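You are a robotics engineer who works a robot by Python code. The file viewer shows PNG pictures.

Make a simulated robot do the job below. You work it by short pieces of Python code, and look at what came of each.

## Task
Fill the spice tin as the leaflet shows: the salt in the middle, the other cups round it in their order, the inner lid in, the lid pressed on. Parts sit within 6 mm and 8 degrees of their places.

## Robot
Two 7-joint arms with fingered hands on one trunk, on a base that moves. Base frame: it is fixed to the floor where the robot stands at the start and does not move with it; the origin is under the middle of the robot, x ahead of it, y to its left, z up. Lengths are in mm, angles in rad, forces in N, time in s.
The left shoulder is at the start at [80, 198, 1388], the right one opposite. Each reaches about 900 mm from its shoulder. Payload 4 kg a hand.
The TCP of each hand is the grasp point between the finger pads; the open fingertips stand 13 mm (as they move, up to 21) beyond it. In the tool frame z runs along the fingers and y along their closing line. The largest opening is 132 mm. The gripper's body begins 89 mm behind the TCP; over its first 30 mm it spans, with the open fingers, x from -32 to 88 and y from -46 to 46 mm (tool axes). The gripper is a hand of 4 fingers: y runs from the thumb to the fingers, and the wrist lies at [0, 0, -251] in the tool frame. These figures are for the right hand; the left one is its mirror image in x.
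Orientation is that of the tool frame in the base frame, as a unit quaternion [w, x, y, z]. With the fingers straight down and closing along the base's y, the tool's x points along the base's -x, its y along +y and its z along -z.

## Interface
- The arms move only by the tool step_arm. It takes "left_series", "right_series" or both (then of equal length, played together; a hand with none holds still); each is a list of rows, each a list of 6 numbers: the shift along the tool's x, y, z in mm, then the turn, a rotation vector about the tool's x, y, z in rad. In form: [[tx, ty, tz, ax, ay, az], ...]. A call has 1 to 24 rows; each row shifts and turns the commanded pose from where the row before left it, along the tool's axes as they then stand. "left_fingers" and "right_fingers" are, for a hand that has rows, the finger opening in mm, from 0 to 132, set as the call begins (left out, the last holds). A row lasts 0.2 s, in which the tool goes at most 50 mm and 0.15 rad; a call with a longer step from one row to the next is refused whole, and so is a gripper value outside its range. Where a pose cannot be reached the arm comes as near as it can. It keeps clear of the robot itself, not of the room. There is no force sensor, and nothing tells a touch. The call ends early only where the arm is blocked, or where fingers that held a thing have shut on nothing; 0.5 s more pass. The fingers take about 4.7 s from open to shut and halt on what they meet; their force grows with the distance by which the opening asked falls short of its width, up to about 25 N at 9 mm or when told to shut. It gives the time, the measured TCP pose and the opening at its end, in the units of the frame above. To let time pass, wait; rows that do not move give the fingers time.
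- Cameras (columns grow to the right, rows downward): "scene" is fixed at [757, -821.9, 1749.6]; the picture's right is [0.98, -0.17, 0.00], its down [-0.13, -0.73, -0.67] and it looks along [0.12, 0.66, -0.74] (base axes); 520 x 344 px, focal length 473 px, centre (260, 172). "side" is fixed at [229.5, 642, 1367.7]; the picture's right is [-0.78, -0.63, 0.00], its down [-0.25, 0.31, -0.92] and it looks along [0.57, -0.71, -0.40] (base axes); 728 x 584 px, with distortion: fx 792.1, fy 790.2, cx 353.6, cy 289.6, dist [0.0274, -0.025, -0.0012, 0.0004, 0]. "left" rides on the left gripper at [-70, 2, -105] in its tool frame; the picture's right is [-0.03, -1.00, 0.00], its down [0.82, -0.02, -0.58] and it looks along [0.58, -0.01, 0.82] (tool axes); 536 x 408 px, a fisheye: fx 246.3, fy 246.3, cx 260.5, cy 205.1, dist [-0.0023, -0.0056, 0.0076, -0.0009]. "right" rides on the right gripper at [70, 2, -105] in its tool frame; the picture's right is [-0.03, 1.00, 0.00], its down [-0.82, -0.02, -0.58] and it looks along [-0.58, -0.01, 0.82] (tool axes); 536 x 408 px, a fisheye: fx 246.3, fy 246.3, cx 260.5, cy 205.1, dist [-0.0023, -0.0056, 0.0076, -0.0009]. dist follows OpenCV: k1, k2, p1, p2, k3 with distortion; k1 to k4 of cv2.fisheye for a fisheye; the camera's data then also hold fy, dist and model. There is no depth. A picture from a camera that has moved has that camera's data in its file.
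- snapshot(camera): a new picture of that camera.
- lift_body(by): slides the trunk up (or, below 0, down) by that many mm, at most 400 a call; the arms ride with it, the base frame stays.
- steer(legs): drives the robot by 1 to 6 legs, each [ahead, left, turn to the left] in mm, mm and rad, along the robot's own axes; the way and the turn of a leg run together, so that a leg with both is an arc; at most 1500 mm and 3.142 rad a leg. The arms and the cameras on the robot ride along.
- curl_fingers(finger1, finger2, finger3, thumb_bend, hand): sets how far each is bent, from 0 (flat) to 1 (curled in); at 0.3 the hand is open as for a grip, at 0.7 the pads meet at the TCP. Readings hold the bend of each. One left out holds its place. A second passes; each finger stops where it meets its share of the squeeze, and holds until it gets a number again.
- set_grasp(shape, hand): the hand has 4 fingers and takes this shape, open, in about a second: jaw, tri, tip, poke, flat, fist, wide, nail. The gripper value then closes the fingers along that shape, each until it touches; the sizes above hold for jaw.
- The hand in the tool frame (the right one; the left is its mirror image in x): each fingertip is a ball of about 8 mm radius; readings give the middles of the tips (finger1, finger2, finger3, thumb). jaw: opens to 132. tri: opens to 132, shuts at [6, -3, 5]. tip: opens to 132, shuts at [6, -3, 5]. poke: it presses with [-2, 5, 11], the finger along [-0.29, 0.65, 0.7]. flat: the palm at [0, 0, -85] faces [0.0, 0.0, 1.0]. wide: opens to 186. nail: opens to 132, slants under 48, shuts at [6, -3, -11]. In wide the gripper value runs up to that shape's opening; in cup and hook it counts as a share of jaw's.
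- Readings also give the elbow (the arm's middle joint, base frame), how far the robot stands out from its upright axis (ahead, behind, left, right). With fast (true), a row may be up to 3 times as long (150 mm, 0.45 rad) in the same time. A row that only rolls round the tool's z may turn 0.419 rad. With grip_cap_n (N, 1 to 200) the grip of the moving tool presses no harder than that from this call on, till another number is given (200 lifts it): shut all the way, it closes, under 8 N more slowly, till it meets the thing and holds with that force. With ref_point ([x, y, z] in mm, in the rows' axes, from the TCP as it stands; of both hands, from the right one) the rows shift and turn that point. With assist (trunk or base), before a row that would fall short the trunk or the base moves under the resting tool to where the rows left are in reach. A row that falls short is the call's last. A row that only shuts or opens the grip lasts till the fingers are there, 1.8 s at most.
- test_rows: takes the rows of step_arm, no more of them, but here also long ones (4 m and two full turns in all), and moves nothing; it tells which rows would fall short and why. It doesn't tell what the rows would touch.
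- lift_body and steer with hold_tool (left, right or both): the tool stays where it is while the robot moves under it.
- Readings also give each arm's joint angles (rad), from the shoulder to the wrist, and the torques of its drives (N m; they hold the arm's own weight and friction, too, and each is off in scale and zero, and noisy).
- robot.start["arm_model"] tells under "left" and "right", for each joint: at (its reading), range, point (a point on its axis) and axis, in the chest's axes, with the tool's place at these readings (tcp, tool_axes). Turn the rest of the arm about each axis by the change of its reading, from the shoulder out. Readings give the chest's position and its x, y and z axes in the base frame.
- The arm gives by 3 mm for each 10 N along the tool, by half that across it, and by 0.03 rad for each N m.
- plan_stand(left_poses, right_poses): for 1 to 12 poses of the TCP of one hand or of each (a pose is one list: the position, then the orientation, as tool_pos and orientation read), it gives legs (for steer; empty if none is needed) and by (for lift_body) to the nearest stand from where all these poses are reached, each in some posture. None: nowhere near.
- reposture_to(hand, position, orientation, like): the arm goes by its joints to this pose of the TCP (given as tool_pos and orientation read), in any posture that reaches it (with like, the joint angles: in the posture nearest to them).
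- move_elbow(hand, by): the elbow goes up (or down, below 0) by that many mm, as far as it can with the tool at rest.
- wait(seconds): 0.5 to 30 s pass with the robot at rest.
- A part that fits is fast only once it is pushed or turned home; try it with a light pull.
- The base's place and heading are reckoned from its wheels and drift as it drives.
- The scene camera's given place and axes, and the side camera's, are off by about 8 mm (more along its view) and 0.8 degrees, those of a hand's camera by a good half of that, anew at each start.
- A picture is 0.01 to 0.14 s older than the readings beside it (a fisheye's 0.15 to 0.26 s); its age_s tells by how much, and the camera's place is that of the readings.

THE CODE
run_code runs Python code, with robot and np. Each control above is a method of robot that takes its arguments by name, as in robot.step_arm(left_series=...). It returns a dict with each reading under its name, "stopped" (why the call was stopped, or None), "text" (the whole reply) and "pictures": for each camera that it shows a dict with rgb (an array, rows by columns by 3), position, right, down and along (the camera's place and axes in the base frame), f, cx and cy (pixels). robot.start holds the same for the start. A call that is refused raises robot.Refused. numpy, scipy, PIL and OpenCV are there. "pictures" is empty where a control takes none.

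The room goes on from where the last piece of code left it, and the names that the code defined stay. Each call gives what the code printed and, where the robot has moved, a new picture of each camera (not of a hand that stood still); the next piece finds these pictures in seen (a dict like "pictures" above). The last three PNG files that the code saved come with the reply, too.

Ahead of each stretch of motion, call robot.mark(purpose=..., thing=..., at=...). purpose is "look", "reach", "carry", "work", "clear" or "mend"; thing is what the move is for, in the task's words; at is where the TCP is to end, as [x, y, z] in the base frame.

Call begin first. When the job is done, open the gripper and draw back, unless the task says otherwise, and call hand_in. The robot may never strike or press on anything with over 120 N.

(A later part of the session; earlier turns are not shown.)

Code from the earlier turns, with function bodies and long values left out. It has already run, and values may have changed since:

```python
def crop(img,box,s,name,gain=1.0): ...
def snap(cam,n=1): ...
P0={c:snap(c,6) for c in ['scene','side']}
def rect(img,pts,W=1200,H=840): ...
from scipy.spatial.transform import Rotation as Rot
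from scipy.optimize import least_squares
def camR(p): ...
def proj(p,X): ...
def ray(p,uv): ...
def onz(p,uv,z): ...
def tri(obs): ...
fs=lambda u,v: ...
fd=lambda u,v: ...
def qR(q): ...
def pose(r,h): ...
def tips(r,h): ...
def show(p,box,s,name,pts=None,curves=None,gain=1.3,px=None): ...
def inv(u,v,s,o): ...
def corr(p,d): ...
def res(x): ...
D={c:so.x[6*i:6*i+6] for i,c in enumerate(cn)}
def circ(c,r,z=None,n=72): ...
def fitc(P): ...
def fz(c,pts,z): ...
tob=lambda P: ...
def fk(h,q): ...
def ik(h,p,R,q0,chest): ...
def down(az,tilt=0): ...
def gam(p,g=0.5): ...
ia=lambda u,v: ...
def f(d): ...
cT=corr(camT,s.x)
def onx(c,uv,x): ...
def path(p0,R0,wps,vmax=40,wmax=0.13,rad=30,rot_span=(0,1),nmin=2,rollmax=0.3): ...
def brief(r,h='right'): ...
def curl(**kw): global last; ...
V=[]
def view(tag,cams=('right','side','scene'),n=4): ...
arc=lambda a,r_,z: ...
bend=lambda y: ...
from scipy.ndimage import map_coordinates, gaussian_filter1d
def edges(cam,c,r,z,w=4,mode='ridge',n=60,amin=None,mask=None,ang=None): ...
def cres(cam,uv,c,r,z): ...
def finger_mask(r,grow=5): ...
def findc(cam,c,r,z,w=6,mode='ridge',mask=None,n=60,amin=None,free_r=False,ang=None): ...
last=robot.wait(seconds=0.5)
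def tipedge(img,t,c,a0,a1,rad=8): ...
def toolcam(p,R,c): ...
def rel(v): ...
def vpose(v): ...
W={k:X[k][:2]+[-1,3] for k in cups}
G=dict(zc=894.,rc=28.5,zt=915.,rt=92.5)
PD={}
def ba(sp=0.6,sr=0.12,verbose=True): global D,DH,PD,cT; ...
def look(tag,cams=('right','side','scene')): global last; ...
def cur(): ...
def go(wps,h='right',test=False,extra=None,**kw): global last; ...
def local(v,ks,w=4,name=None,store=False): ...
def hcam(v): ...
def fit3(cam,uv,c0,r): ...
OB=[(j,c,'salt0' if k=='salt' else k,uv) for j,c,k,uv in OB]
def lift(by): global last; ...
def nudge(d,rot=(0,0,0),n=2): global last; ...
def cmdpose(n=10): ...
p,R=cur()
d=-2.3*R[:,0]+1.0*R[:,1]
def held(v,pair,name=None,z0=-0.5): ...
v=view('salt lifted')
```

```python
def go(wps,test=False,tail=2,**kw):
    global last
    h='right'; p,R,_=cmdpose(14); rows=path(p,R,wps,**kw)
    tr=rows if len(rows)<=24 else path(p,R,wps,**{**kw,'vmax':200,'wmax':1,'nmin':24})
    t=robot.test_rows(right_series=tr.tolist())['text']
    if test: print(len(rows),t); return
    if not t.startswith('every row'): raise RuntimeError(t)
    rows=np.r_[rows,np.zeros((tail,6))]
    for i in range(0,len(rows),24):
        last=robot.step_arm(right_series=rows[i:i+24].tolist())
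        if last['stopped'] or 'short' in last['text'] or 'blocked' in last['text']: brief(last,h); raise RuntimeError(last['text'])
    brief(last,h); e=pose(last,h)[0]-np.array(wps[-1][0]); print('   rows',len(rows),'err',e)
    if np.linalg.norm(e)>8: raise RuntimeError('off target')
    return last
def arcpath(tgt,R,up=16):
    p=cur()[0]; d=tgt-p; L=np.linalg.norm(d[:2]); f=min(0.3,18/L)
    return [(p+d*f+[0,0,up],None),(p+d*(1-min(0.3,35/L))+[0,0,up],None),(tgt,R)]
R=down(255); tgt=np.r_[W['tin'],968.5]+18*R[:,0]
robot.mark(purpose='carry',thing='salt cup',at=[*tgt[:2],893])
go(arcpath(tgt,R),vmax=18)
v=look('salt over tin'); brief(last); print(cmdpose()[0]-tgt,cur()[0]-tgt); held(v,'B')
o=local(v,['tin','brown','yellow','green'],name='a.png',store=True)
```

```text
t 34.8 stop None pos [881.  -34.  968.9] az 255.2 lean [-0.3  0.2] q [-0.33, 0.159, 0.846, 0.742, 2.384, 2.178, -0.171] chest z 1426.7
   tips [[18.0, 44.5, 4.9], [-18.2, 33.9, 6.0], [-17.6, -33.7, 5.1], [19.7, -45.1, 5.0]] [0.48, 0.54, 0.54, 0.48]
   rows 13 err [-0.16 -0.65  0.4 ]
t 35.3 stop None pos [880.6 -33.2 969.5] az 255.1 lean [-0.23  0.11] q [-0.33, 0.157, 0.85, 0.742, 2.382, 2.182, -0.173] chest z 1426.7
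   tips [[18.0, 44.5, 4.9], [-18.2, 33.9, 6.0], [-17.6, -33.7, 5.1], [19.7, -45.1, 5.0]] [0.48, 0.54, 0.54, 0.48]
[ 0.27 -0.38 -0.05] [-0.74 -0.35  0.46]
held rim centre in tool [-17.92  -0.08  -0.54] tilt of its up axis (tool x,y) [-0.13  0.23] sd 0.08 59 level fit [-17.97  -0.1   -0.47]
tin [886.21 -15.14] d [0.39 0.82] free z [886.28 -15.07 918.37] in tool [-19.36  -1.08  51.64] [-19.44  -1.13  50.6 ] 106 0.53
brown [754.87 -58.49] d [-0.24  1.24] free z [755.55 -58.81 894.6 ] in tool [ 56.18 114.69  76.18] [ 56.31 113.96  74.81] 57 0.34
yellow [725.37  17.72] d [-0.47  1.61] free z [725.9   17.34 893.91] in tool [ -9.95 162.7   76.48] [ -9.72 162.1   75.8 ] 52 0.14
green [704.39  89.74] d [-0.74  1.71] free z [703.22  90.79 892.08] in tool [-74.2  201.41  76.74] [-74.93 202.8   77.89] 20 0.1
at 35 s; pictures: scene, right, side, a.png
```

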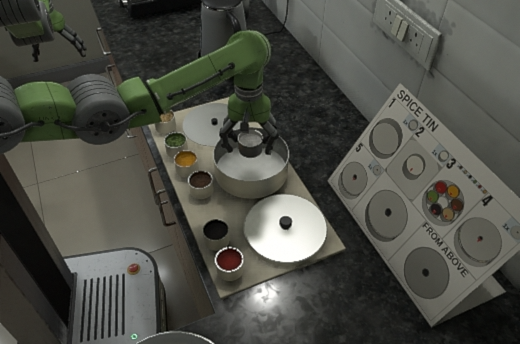

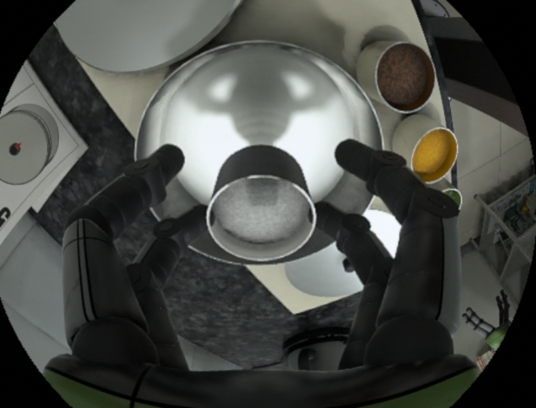

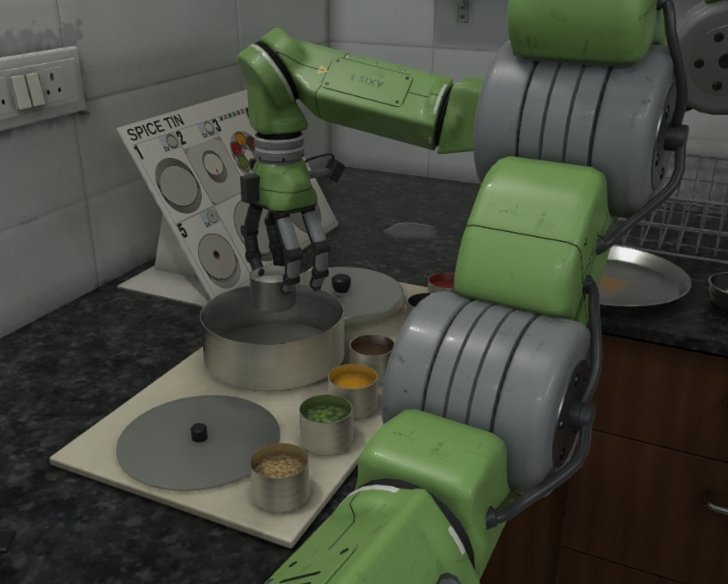

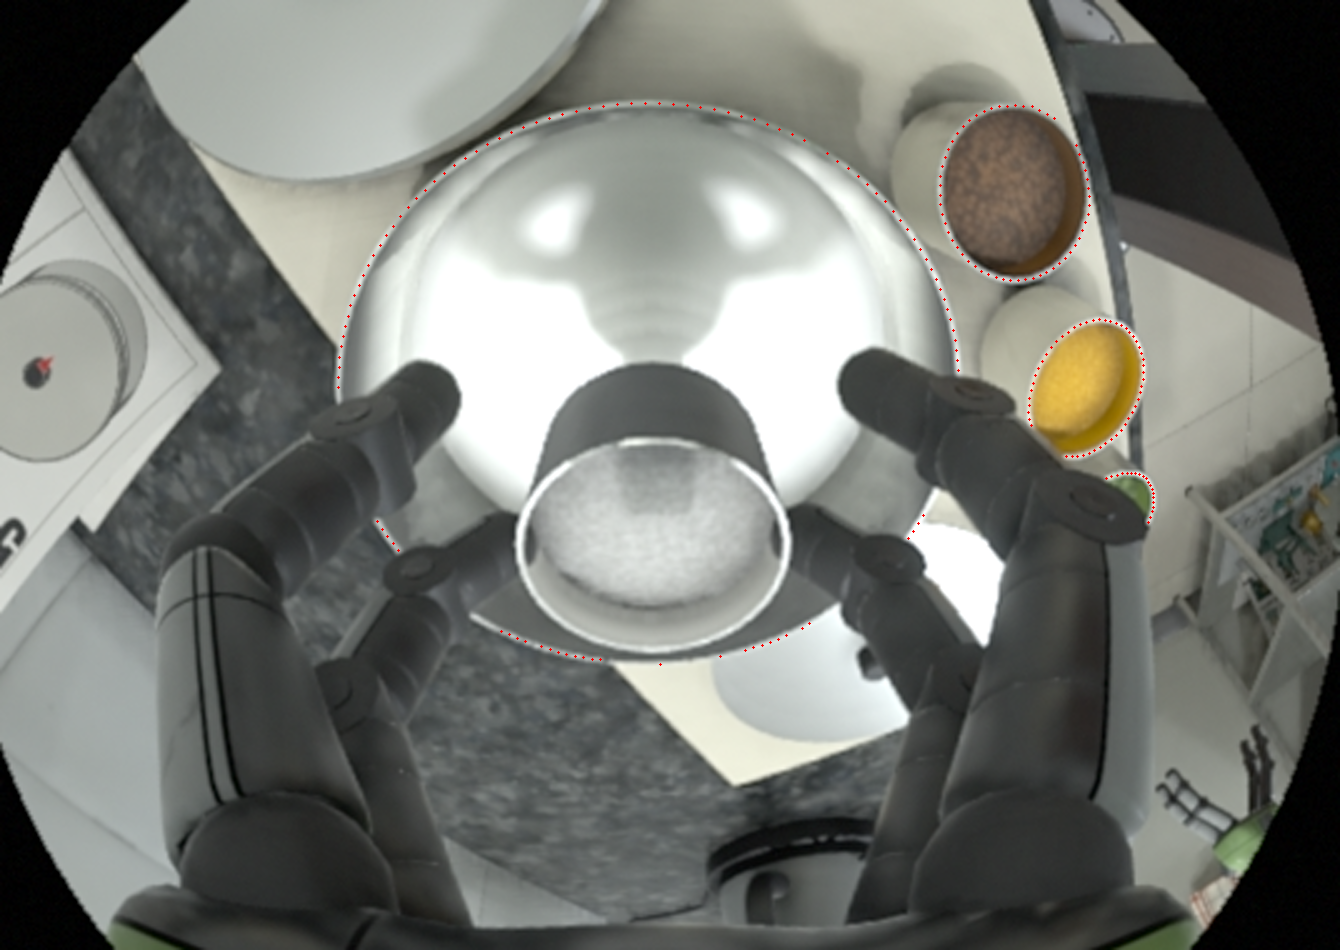

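```python
s=ba()
def adj(j):
    p,R=vpose(V[j]); d=PD.get(j,np.zeros(6)); c=toolcam(p+d[:3],Rot.from_rotvec(d[3:]).as_matrix()@R,cT); c['rgb']=V[j]['right']['rgb']; return c
def zfit(cam,c,r,z,mode,ang,mask=None,w=4,amin=3):
    uv=edges(cam,c,r,z,w,mode,40,amin,mask,ang); s=least_squares(lambda x:cres(cam,uv,c,r,x[0]),[z],loss='cauchy',f_scale=0.4); return s.x[0],np.median(abs(s.fun)),uv
ims=[]
for j,k,r_,mode,ang in [(6,'tin',91.5,'dn',(0,120)),(5,'tin',93,'abs',(200,290)),(7,'salt',29,'abs',(220,330)),(7,'brown',29,'abs',(230,330)),(6,'salt',29,'abs',(230,320))]:
    z,e,uv=zfit(adj(j),W[k],r_,852,mode,ang,finger_mask(V[j]['r'])); print(j,k,r_,round(z,1),round(e,2),len(uv))
C={c:corr(P0[c],D[c]) for c in ('scene','side')}
for c,k,r_,mode,ang in [('side','tin',91.5,'dn',(-80,-10)),('side','tin',93,'abs',(90,180)),('scene','tin',91.5,'dn',(30,130)),('scene','tin',93,'abs',(220,300)),('side','tan',29,'abs',(90,180)),('side','green',29,'abs',(90,180))]:
    z,e,uv=zfit(C[c],W[k],r_,852,mode,ang,w=3); print(c,k,r_,round(z,1),round(e,2),len(uv))
```

```text
cost 136.37384654951038 1602 cam [  65.17    1.97 -100.67] [ 0.4   0.14 -0.26] [0.2  0.16 0.22] {'zc': 893.01, 'rc': 28.49, 'zt': 917.14, 'rt': 92.47} [0.47 0.08 0.43 0.26]
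{'black': [774.2, -210.7], 'brown': [755.3, -59.1], 'green': [705.1, 89.0], 'red': [793.3, -290.6], 'salt': [786.6, -130.5], 'salt0': [755.3, -130.9], 'tan': [680.0, 188.0], 'tin': [886.4, -15.1], 'yellow': [725.9, 16.9]}
0 [-0.39 -0.15 -0.09] [ 0.    0.   -0.01]
1 [ 0.95  1.64 -0.41] [0.13 0.04 0.03]
3 [-0.66 -0.11  0.54] [ 0.08 -0.03  0.  ]
4 [-0.15  0.21 -0.04] [ 0.06  0.01 -0.01]
5 [ 0.16 -0.03  0.15] [ 0.01 -0.14  0.02]
6 [ 0.24 -0.65  0.12] [-0.03  0.08 -0.03]
7 [-0.01  0.    0.45] [-0.04 -0.06 -0.05]
11 [-0.02 -0.34 -0.81] [ 0.06 -0.05  0.06]
6 tin 91.5 852.6 0.07 15
5 tin 93 853.1 0.11 30
7 salt 29 853.3 0.1 40
7 brown 29 851.7 1.51 31
6 salt 29 853.0 0.09 40
side tin 91.5 853.9 0.06 40
side tin 93 854.0 0.33 34
scene tin 91.5 851.2 0.1 40
scene tin 93 852.1 0.19 35
side tan 29 849.7 0.39 14
side green 29 850.0 0.89 21
at 35 s; pictures: none, as the robot has not moved
```

```python
p,R=cur(); cup=p+R@np.array([-18,-0.1,-0.5]); e=o['tin']['c']-cup[:2]; pc=cmdpose(20)[0]; print(e,pc-p)
d=np.r_[e-(pc-p)[:2],0]
nudge(d,n=1)
lift(893.7-cmdpose(20)[0][2])
v=look('salt down'); brief(last); print(cmdpose()[0],cur()[0]); held(v,'B')
o=local(v,['tin','brown','yellow'],name='a.png',store=True)
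```

```text
[1.08 1.19] [ 1.06  0.03 -0.44]
t 35.8 stop None pos [880.6 -33.2 969.5] az 255.3 lean [-0.3  0.2] q [-0.33, 0.159, 0.85, 0.742, 2.382, 2.182, -0.173] chest z 1426.7
   tips [[18.0, 44.5, 4.9], [-18.2, 33.9, 6.0], [-17.6, -33.7, 5.1], [19.7, -45.1, 5.0]] [0.48, 0.54, 0.54, 0.48]
   nudged [0. 0. 0.] of [0.02 1.16 0.  ]
t 37.3 stop None pos [880.7 -31.9 894.4] az 254.6 lean [-0.05  0.25] q [-0.332, 0.157, 0.855, 0.738, 2.384, 2.176, -0.161] chest z 1352.6
   tips [[18.0, 44.5, 4.9], [-18.2, 33.9, 6.0], [-17.6, -33.7, 5.1], [19.7, -45.1, 5.0]] [0.48, 0.54, 0.54, 0.48]
   lifted [  0.1   1.3 -75.1] in 1.5 [-761.0, 79.0]
t 37.8 stop None pos [880.7 -31.9 894. ] az 254.6 lean [-0.05  0.25] q [-0.332, 0.157, 0.853, 0.738, 2.386, 2.175, -0.159] chest z 1352.6
   tips [[18.0, 44.5, 4.9], [-17.4, 33.8, 5.3], [-17.7, -33.9, 6.1], [19.7, -45.1, 5.0]] [0.48, 0.54, 0.54, 0.48]
[880.74 -32.7  893.74] [880.49 -32.82 894.5 ]
held rim centre in tool [-17.97   0.15  -1.6 ] tilt of its up axis (tool x,y) [-0.48  0.26] sd 0.08 59 level fit [-18.17   0.12  -1.32]
tin [886.48 -14.79] d [0.12 0.3 ] free z [886.48 -14.79 917.1 ] in tool [-19.06  -0.96 -22.57] [-19.06  -0.96 -22.53] 106 0.37
brown [755.13 -58.65] d [-0.14  0.48] free z [754.85 -58.49 892.63] in tool [ 58.06 114.06   1.54] [ 57.98 114.37   1.92] 45 0.2
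yellow [725.93  17.33] d [0.06 0.46] free z [725.24  17.87 892.46] in tool [ -7.5  162.31   1.89] [ -7.83 163.12   2.45] 54 0.2
at 38 s; pictures: scene, right, left, side, a.png
```

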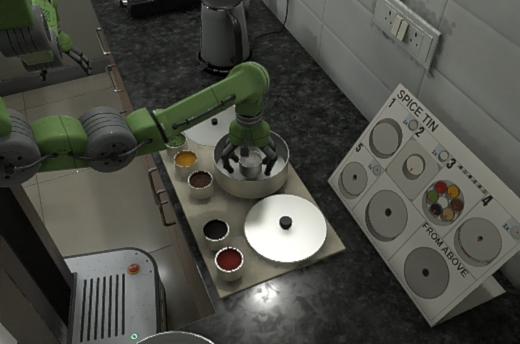

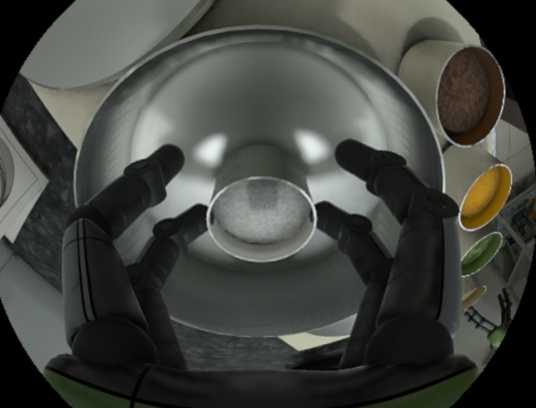

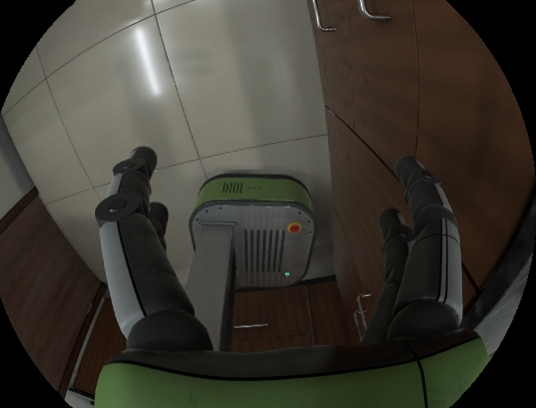

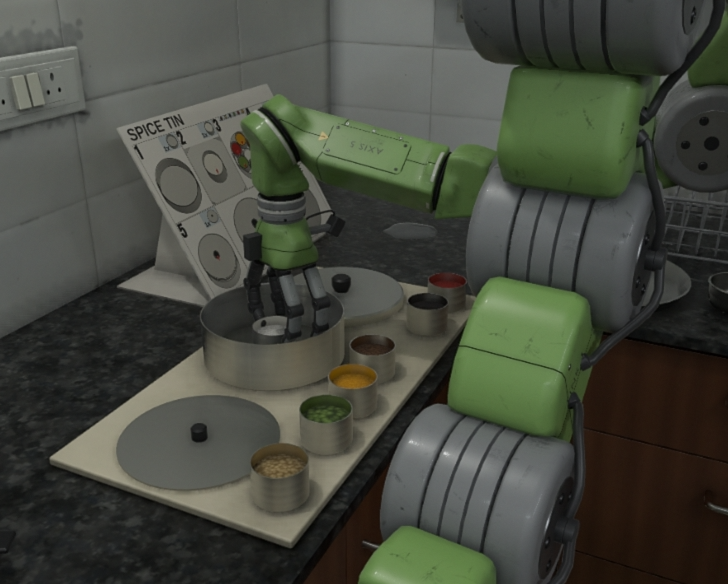

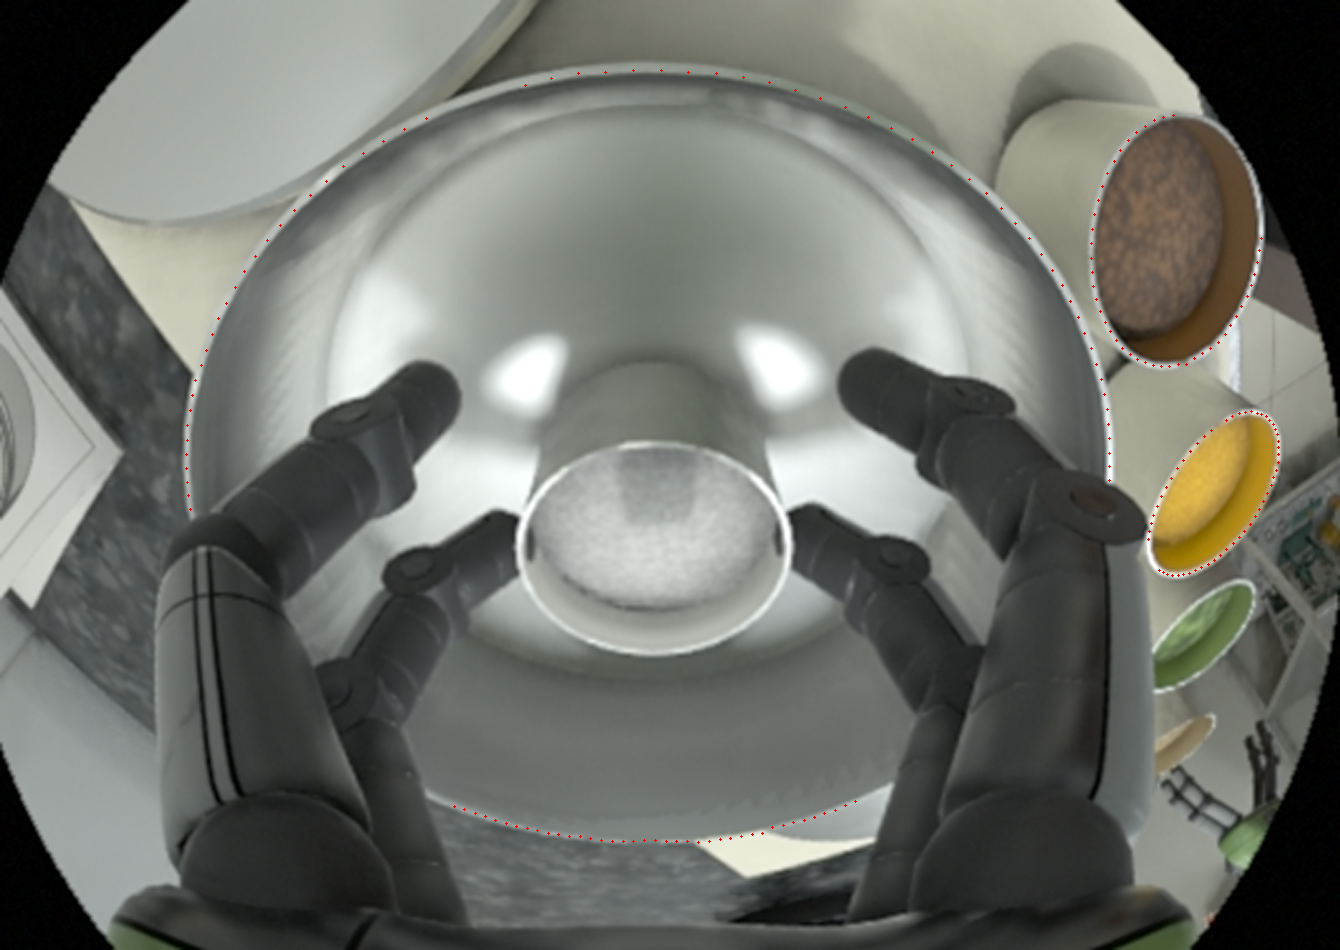

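```python
cam=hcam(v); c=o['tin']['c']; g=cam['rgb'].mean(2); rs=np.arange(88,97,0.25)
for a0 in (200,230,255,290,320):
    a=np.radians(np.linspace(a0-6,a0+6,15)); pr=[map_coordinates(g,proj(cam,np.c_[c[0]+r_*np.cos(a),c[1]+r_*np.sin(a),np.full(15,G['zt'])]).T[::-1],order=1).mean() for r_ in rs]
    print(a0,np.round(pr[4:30]).astype(int))
print(rs[4:30])
nudge([1.2,0.6,0.8],n=1)
v=look('salt centred'); held(v,'B'); o=local(v,['tin','brown','yellow'])
```

```text
200 [ 46  47  47  48  48  49  49  49  50  56  69  92 122 147 159 161 151 134 115 102  95  94  95  95  95  95]
230 [ 71  66  60  55  51  49  47  47  46  46  46  52  70  89 100 102  99  92  81  74  73  74  75  77  78  79]
255 [ 82  79  75  69  63  57  49  43  39  37  37  46  68  92 100  99  95  83  66  57  56  57  58  58  59  59]
290 [ 63  62  60  59  59  59  59  59  58  57  59  70  92 115 129 132 129 124 117 112 111 112 113 113 113 113]
320 [ 45  47  48  49  50  52  53  54  55  58  64  72  86 100 110 113 111  98  82  67  54  45  43  42  42  42]
[89.   89.25 89.5  89.75 90.   90.25 90.5  90.75 91.   91.25 91.5  91.75 92.   92.25 92.5  92.75 93.   93.25 93.5  93.75 94.   94.25 94.5  94.75 95.   95.25]
t 38.6 stop None pos [881.  -34.  895.2] az 254.7 lean [-0.28  0.36] q [-0.33, 0.166, 0.85, 0.731, 2.386, 2.176, -0.161] chest z 1352.6
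   tips [[18.0, 44.5, 4.9], [-17.6, 32.7, 6.3], [-18.0, -35.3, 5.8], [19.7, -45.1, 5.0]] [0.48, 0.55, 0.54, 0.48]
   nudged [ 0.3 -2.1  1.2] of [1.2 0.6 0.8]
held rim centre in tool [-18.08  -1.08  -1.15] tilt of its up axis (tool x,y) [-0.33  0.31] sd 0.07 59 level fit [-18.22  -1.11  -0.96]
tin [886.43 -15.27] d [ 0.07 -0.18] free z [886.44 -15.26 917.19] in tool [-18.9    0.84 -22.15] [-18.91   0.84 -22.19] 105 0.33
brown [755.19 -59.27] d [-0.08 -0.14] free z [754.8  -59.06 892.5 ] in tool [ 58.26 115.74   2.1 ] [ 58.16 116.17   2.6 ] 46 0.18
yellow [726.03  16.59] d [ 0.16 -0.28] free z [725.12  17.31 892.23] in tool [ -7.22 163.9    2.36] [ -7.66 164.97   3.14] 57 0.26
at 39 s; pictures: scene, side
```

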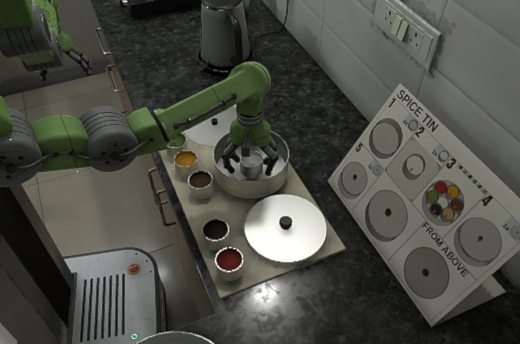

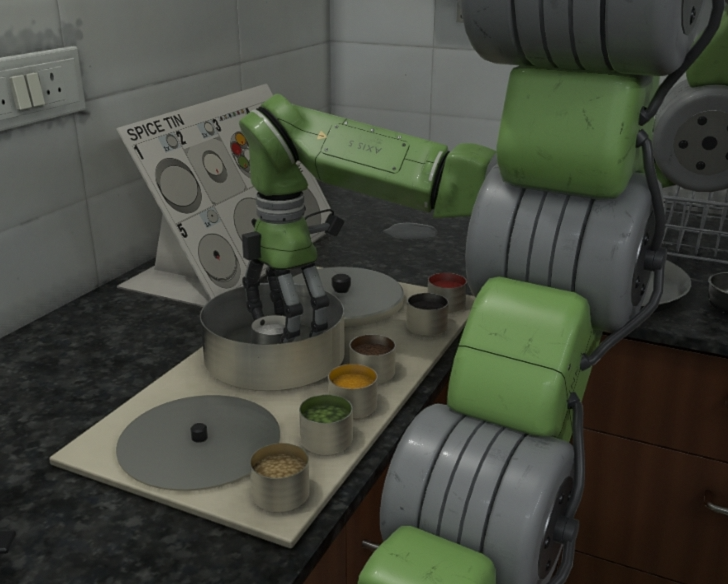

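```python
curl(finger2=bend(34.7),finger3=bend(33.7))
v=view('salt centred 2'); held(v,'B'); o=local(v,['tin'])
```

```text
t 40.4 stop None pos [881.5 -33.1 894.7] az 254.7 lean [-0.14  0.18] q [-0.332, 0.166, 0.85, 0.733, 2.386, 2.173, -0.159] chest z 1352.6
   tips [[18.0, 44.5, 4.9], [-17.7, 39.3, 6.0], [-18.0, -31.4, 6.0], [19.7, -45.1, 5.0]] [0.48, 0.51, 0.55, 0.48]
held rim centre in tool [-18.1   -0.29  -1.91] tilt of its up axis (tool x,y) [-0.42  0.38] sd 0.08 58 level fit [-18.29  -0.33  -1.65]
tin [886.07 -15.17] d [-0.3  -0.08] free z [886.07 -15.1  917.52] in tool [-18.8    0.9  -22.44] [-18.87   0.92 -22.81] 92 0.41
at 40 s; pictures: scene, side
```

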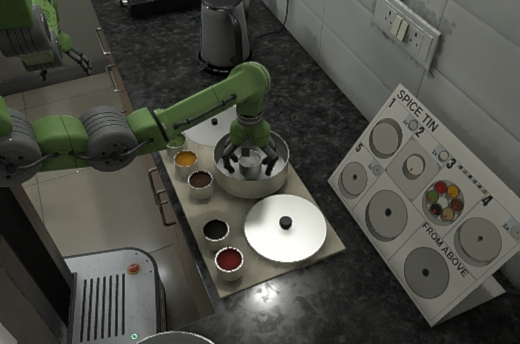

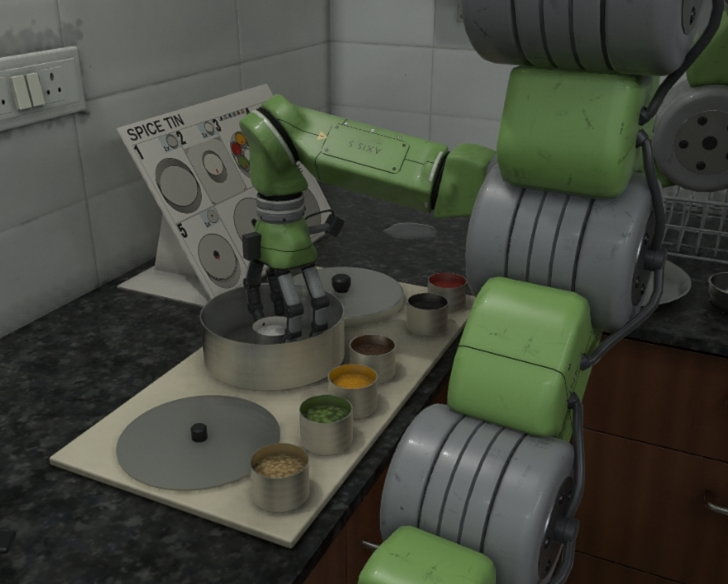

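```python
v=look('salt centred 3'); brief(last); held(v,'B','a.png'); o=local(v,['tin'])
```

```text
t 40.9 stop None pos [882.4 -33.6 893.7] az 254.7 lean [-0.14  0.18] q [-0.332, 0.164, 0.848, 0.733, 2.386, 2.173, -0.159] chest z 1352.6
   tips [[18.0, 44.5, 4.9], [-17.9, 33.6, 4.5], [-18.2, -35.9, 4.4], [19.7, -45.1, 5.0]] [0.48, 0.54, 0.53, 0.48]
held rim centre in tool [-18.18   3.74  -1.66] tilt of its up axis (tool x,y) [-0.36  0.27] sd 0.08 58 level fit [-18.35   3.72  -1.43]
tin [886.78 -15.39] d [ 0.41 -0.3 ] free z [886.79 -15.44 916.89] in tool [-18.99   0.79 -23.33] [-18.93   0.77 -23.08] 82 0.31
at 41 s; pictures: scene, side, a.png
```

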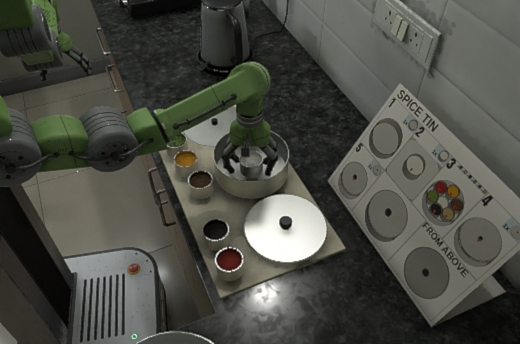

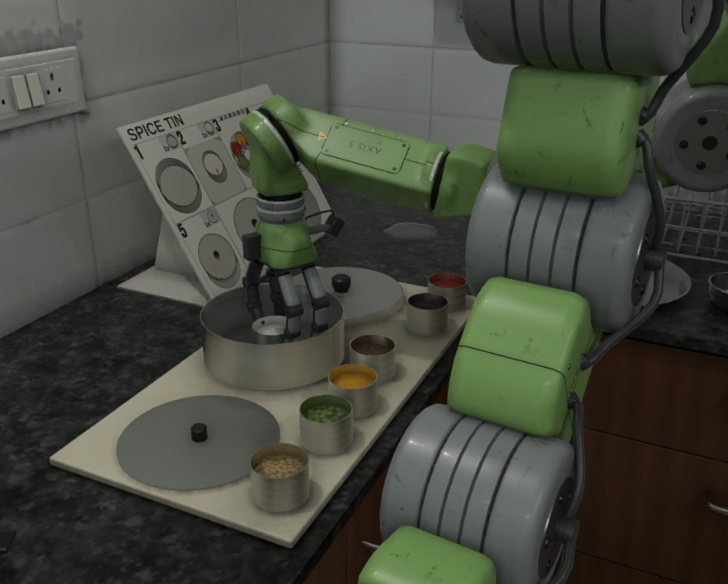

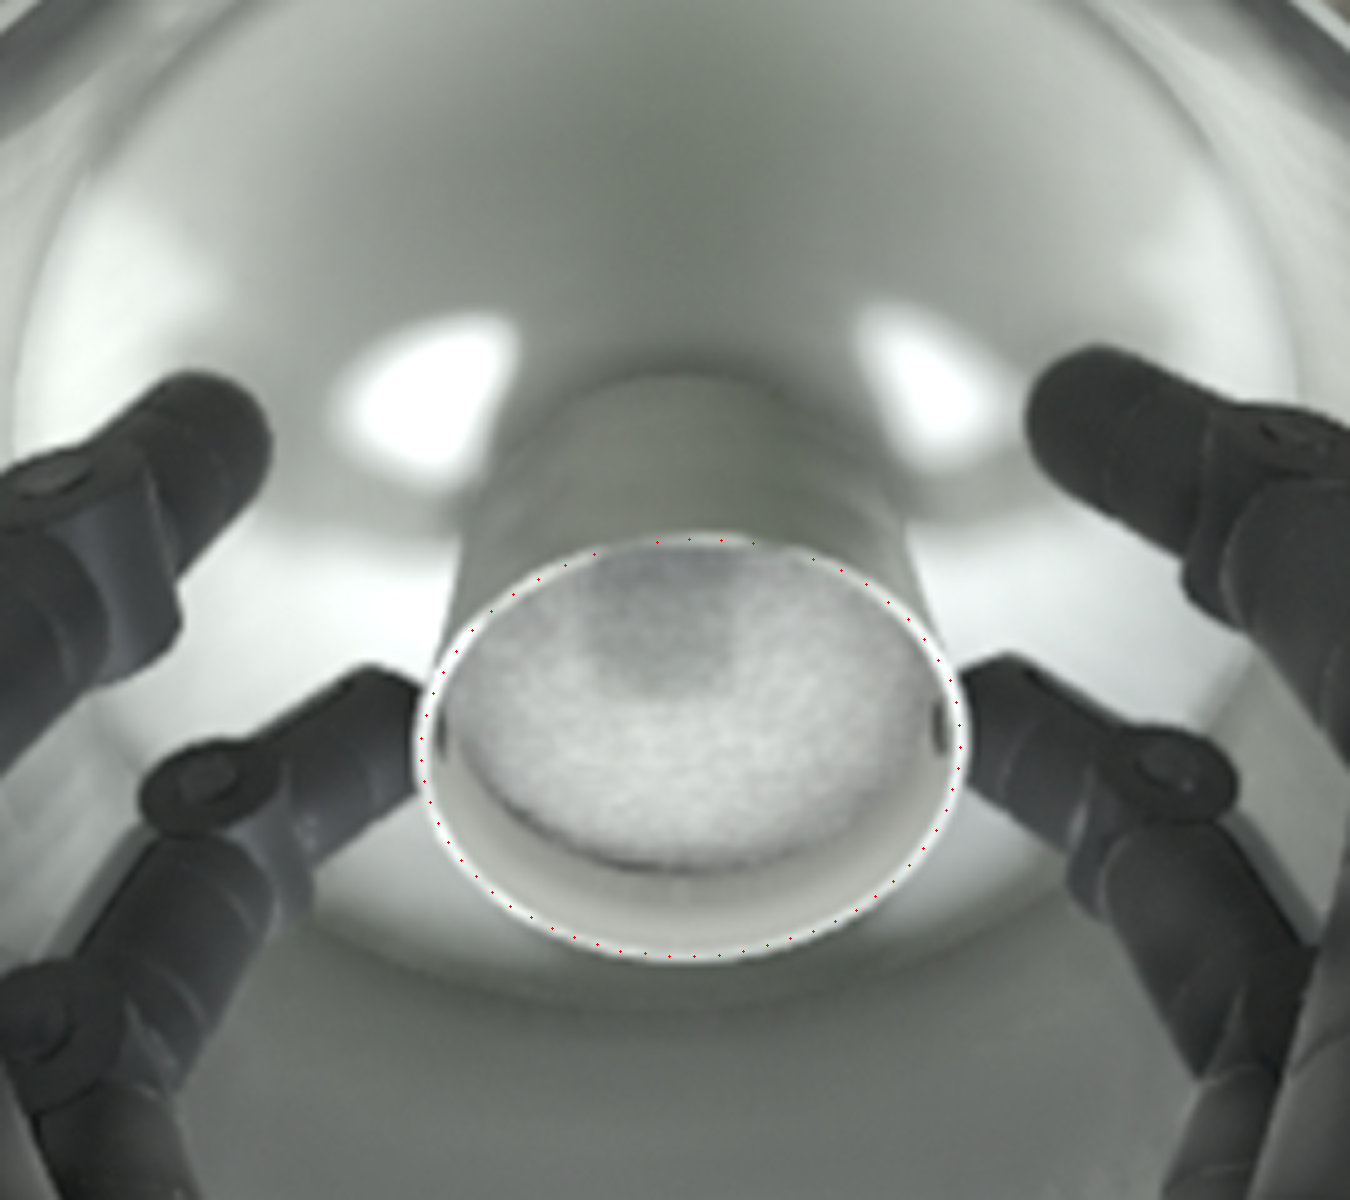

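```python
for i in range(3):
    v=look('w',cams=('right',)); t=last['right_fingertips']; print(last['time_s'],t[1],t[2]); held(v,'B')
```

```text
41.4 [-18.5, 35.9, 4.8] [-18.4, -35.6, 6.3]
held rim centre in tool [-17.97  -4.49  -1.73] tilt of its up axis (tool x,y) [-0.19  0.36] sd 0.08 57 level fit [-18.04  -4.53  -1.62]
42.1 [-17.0, 33.4, 6.3] [-18.1, -34.7, 4.3]
held rim centre in tool [-17.8    3.68  -1.8 ] tilt of its up axis (tool x,y) [-0.26  0.39] sd 0.08 59 level fit [-17.92   3.65  -1.64]
42.6 [-17.9, 36.9, 5.3] [-18.6, -34.6, 6.4]
held rim centre in tool [-17.59  -4.24  -1.77] tilt of its up axis (tool x,y) [-0.2   0.27] sd 0.08 57 level fit [-17.64  -4.28  -1.68]
at 43 s; pictures: scene, side
```

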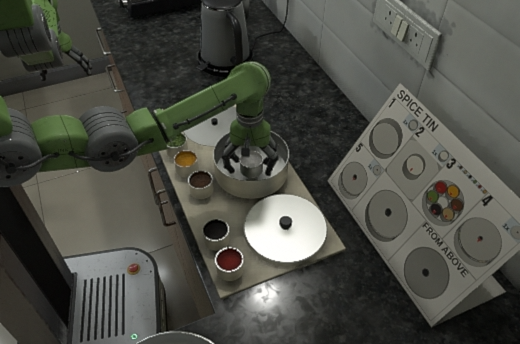

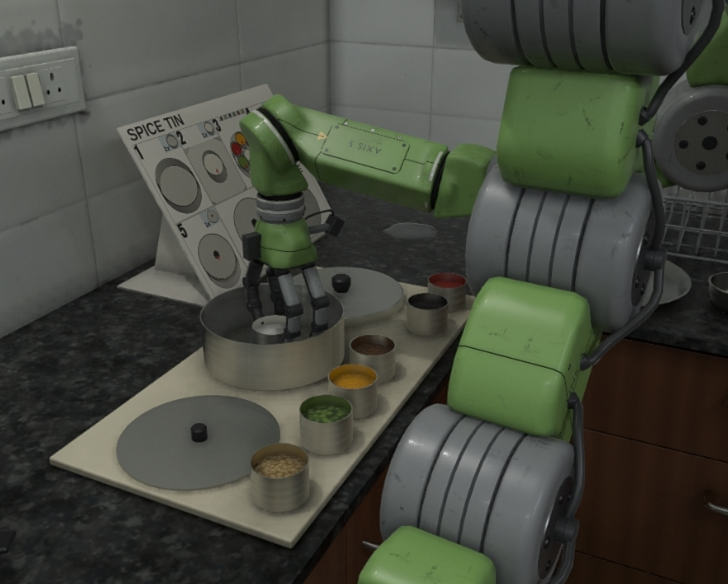

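```python
robot.mark(purpose='mend',thing='salt cup',at=[882,-33,895])
curl(finger2=0.63,finger3=0.63)
v=view('w',cams=('right',)); held(v,'B')
v=look('w',cams=('right',)); brief(last); held(v,'B'); o=local(v,['tin'])
```

```text
t 43.6 stop None pos [882.5 -33.2 896.9] az 254.7 lean [-0.05  0.25] q [-0.33, 0.164, 0.852, 0.733, 2.386, 2.175, -0.161] chest z 1352.6
   tips [[18.0, 44.5, 4.9], [-18.3, 38.9, 6.5], [-18.0, -27.6, 7.3], [19.7, -45.1, 5.0]] [0.48, 0.51, 0.57, 0.48]
held rim centre in tool [-17.49   5.27  -0.39] tilt of its up axis (tool x,y) [-0.55  0.27] sd 0.07 60 level fit [-17.74   5.26  -0.04]
t 44.1 stop None pos [882.4 -33.2 896.9] az 254.7 lean [-0.05  0.25] q [-0.33, 0.164, 0.852, 0.735, 2.386, 2.175, -0.161] chest z 1352.6
   tips [[18.0, 44.5, 4.9], [-18.3, 38.9, 6.5], [-18.0, -27.6, 7.3], [19.7, -45.1, 5.0]] [0.48, 0.51, 0.57, 0.48]
held rim centre in tool [-17.5    5.34  -0.36] tilt of its up axis (tool x,y) [-0.56  0.25] sd 0.07 60 level fit [-17.75   5.32  -0.  ]
tin [886.64 -15.5 ] d [ 0.28 -0.42] free z [886.68 -15.47 917.3 ] in tool [-18.71   0.86 -21.16] [-18.75   0.83 -21.32] 105 0.39
at 44 s; pictures: scene, side
```

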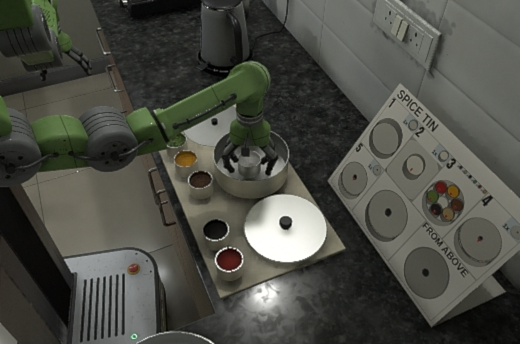

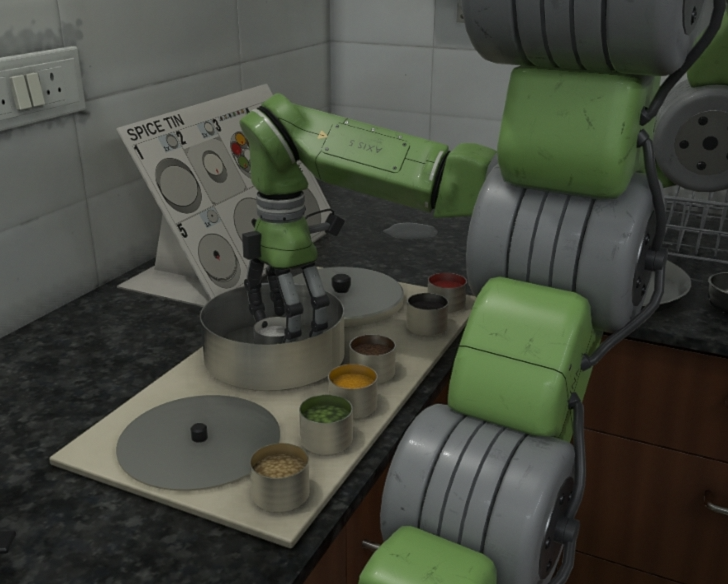

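```python
p,R=cur(); pc,Rc,_=cmdpose(20); tgt=p+R@np.array([-1.1,-4.5,0])+[0,0,1.2]; print(p,pc,tgt)
go([(np.r_[p[:2],tgt[2]],None),(tgt,Rc)],vmax=2,rad=1)
v=look('w',cams=('right',)); brief(last); held(v,'B'); o=local(v,['tin'])
```

```text
[882.53 -33.69 895.91] [881.99 -32.5  894.26] [887.16 -33.82 897.1 ]
t 45.6 stop None pos [887.7 -34.2 896.8] az 254.7 lean [-0.16  0.02] q [-0.326, 0.19, 0.838, 0.717, 2.388, 2.171, -0.162] chest z 1352.6
   tips [[18.0, 44.5, 4.9], [-18.3, 38.9, 6.5], [-18.2, -29.2, 7.5], [19.7, -45.1, 5.0]] [0.48, 0.51, 0.57, 0.48]
   rows 7 err [ 0.54 -0.38 -0.3 ]
t 46.1 stop None pos [887.6 -34.1 896.7] az 254.7 lean [-0.16  0.02] q [-0.326, 0.19, 0.838, 0.717, 2.388, 2.171, -0.162] chest z 1352.6
   tips [[18.0, 44.5, 4.9], [-18.3, 38.9, 6.5], [-18.2, -29.2, 7.5], [19.7, -45.1, 5.0]] [0.48, 0.51, 0.57, 0.48]
held rim centre in tool [-17.52   4.92   0.39] tilt of its up axis (tool x,y) [-0.05 -0.12] sd 0.09 60 level fit [-17.55   4.93   0.42]
tin [886.49 -14.59] d [0.12 0.5 ] free z [886.42 -14.66 916.8 ] in tool [-18.33   6.4  -20.63] [-18.25   6.44 -20.29] 98 0.39
at 46 s; pictures: scene, right, side
```

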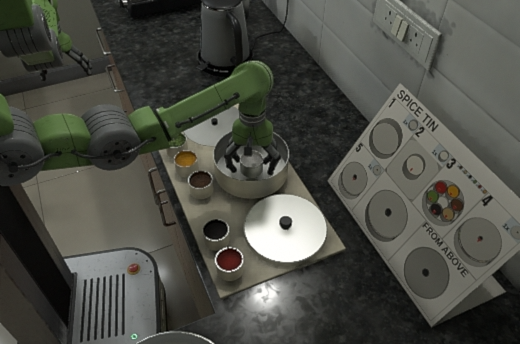

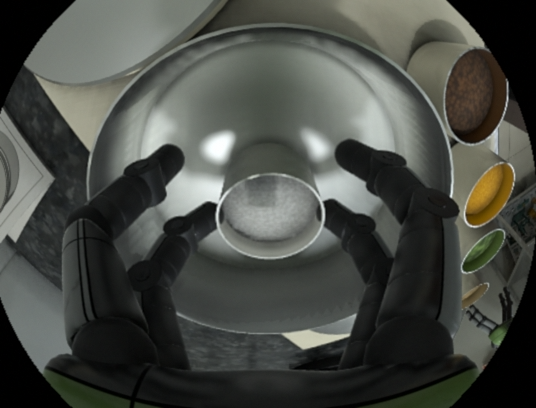

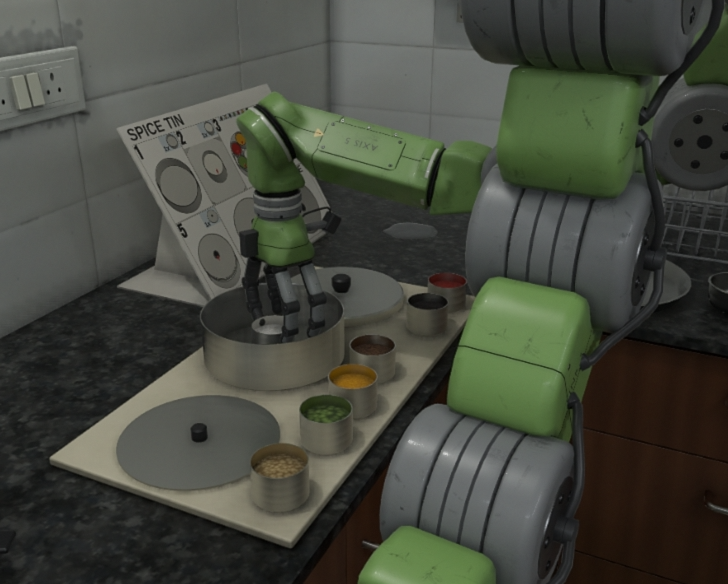

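```python
p,R=cur(); robot.mark(purpose='clear',thing='salt cup',at=(p+[0,0,73]).tolist())
curl(finger2=bend(45),finger3=bend(45))
v=view('salt released',cams=('right',)); cc,_=held(v,'B')
OB=[(j,c,'salt1' if k=='salt' else k,uv) for j,c,k,uv in OB]; W['salt1']=W['salt'].copy(); p,R=cur(); W['salt']=(p+R@cc)[:2]
assert min(abs(t[1]) for t in last['right_fingertips'])>42
lift(73)
R=down(235); tgt=np.r_[W['brown'],968.5]+18*R[:,0]
robot.mark(purpose='reach',thing='brown cup',at=[*tgt[:2],893])
go([(tgt,R)],vmax=25)
v=look('over brown'); brief(last); print(cmdpose()[0]-tgt,cur()[0]-tgt)
o=local(v,['tin','salt','brown','yellow','green','black'],name='a.png')
```

```text
t 47.1 stop None pos [887.7 -34.1 896.9] az 254.7 lean [-0.16  0.02] q [-0.325, 0.19, 0.838, 0.717, 2.388, 2.171, -0.162] chest z 1352.6
   tips [[18.0, 44.5, 4.9], [-18.4, 46.7, 5.1], [-18.1, -46.3, 5.8], [19.2, -44.1, 5.0]] [0.48, 0.46, 0.47, 0.47]
held rim centre in tool [-17.64   4.85   1.14] tilt of its up axis (tool x,y) [-0.27  0.36] sd 0.08 60 level fit [-17.77   4.82   1.32]
t 48.5 stop None pos [887.2 -34.5 969. ] az 254.7 lean [-0.16  0.02] q [-0.325, 0.188, 0.841, 0.716, 2.386, 2.173, -0.164] chest z 1424.8
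   tips [[18.0, 44.5, 4.9], [-18.4, 46.7, 5.1], [-18.5, -46.2, 5.3], [19.2, -44.1, 5.0]] [0.48, 0.47, 0.47, 0.47]
   lifted [-0.5 -0.4 72.1] in 1.4 [-834.0, 6.0]
t 50.9 stop None pos [744.7 -72.7 968.8] az 234.8 lean [0. 0.] q [-0.356, -0.483, 1.129, 1.227, 2.239, 2.389, 0.07] chest z 1425.2
   tips [[18.0, 44.5, 4.9], [-18.4, 46.7, 5.1], [-18.5, -46.2, 5.3], [19.2, -44.1, 5.0]] [0.48, 0.47, 0.47, 0.47]
   rows 10 err [-0.25  1.18  0.3 ]
t 51.4 stop None pos [744.4 -71.8 968. ] az 234.9 lean [-0.1  -0.05] q [-0.356, -0.487, 1.133, 1.229, 2.238, 2.393, 0.066] chest z 1425.2
   tips [[18.0, 44.5, 4.9], [-18.4, 46.7, 5.1], [-18.5, -46.2, 5.3], [19.2, -44.1, 5.0]] [0.48, 0.47, 0.47, 0.47]
[-0.13  0.31 -0.1 ] [-0.72  1.69 -0.21]
tin [885.67 -15.78] d [-0.7  -0.69] free z [886.78 -14.02 914.99] in tool [-127.5   -83.37   50.96] [-129.58  -83.28   53.11] 86 0.43
salt [889.37 -14.91] d [1.59 0.76] free z [896.08  -9.38 885.96] in tool [-130.37  -85.91   75.09] [-138.76  -88.23   82.12] 36 0.43
brown [754.69 -59.45] d [-0.58 -0.31] free z [754.96 -59.15 892.  ] in tool [-16.54  -1.27  75.26] [-16.95  -1.31  76.27] 60 0.25
yellow [725.15  16.45] d [-0.73 -0.42] free z [725.23  16.74 892.58] in tool [-61.7   66.52  75.22] [-61.98  66.63  75.64] 37 0.17
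green not found
black [ 773.92 -210.61] d [-0.32  0.13] free z [ 773.98 -210.67  892.86] in tool [  96.13 -103.84   75.4 ] [  96.15 -103.93   75.54] 51 0.09
at 51 s; pictures: scene, right, left, side, a.png
```

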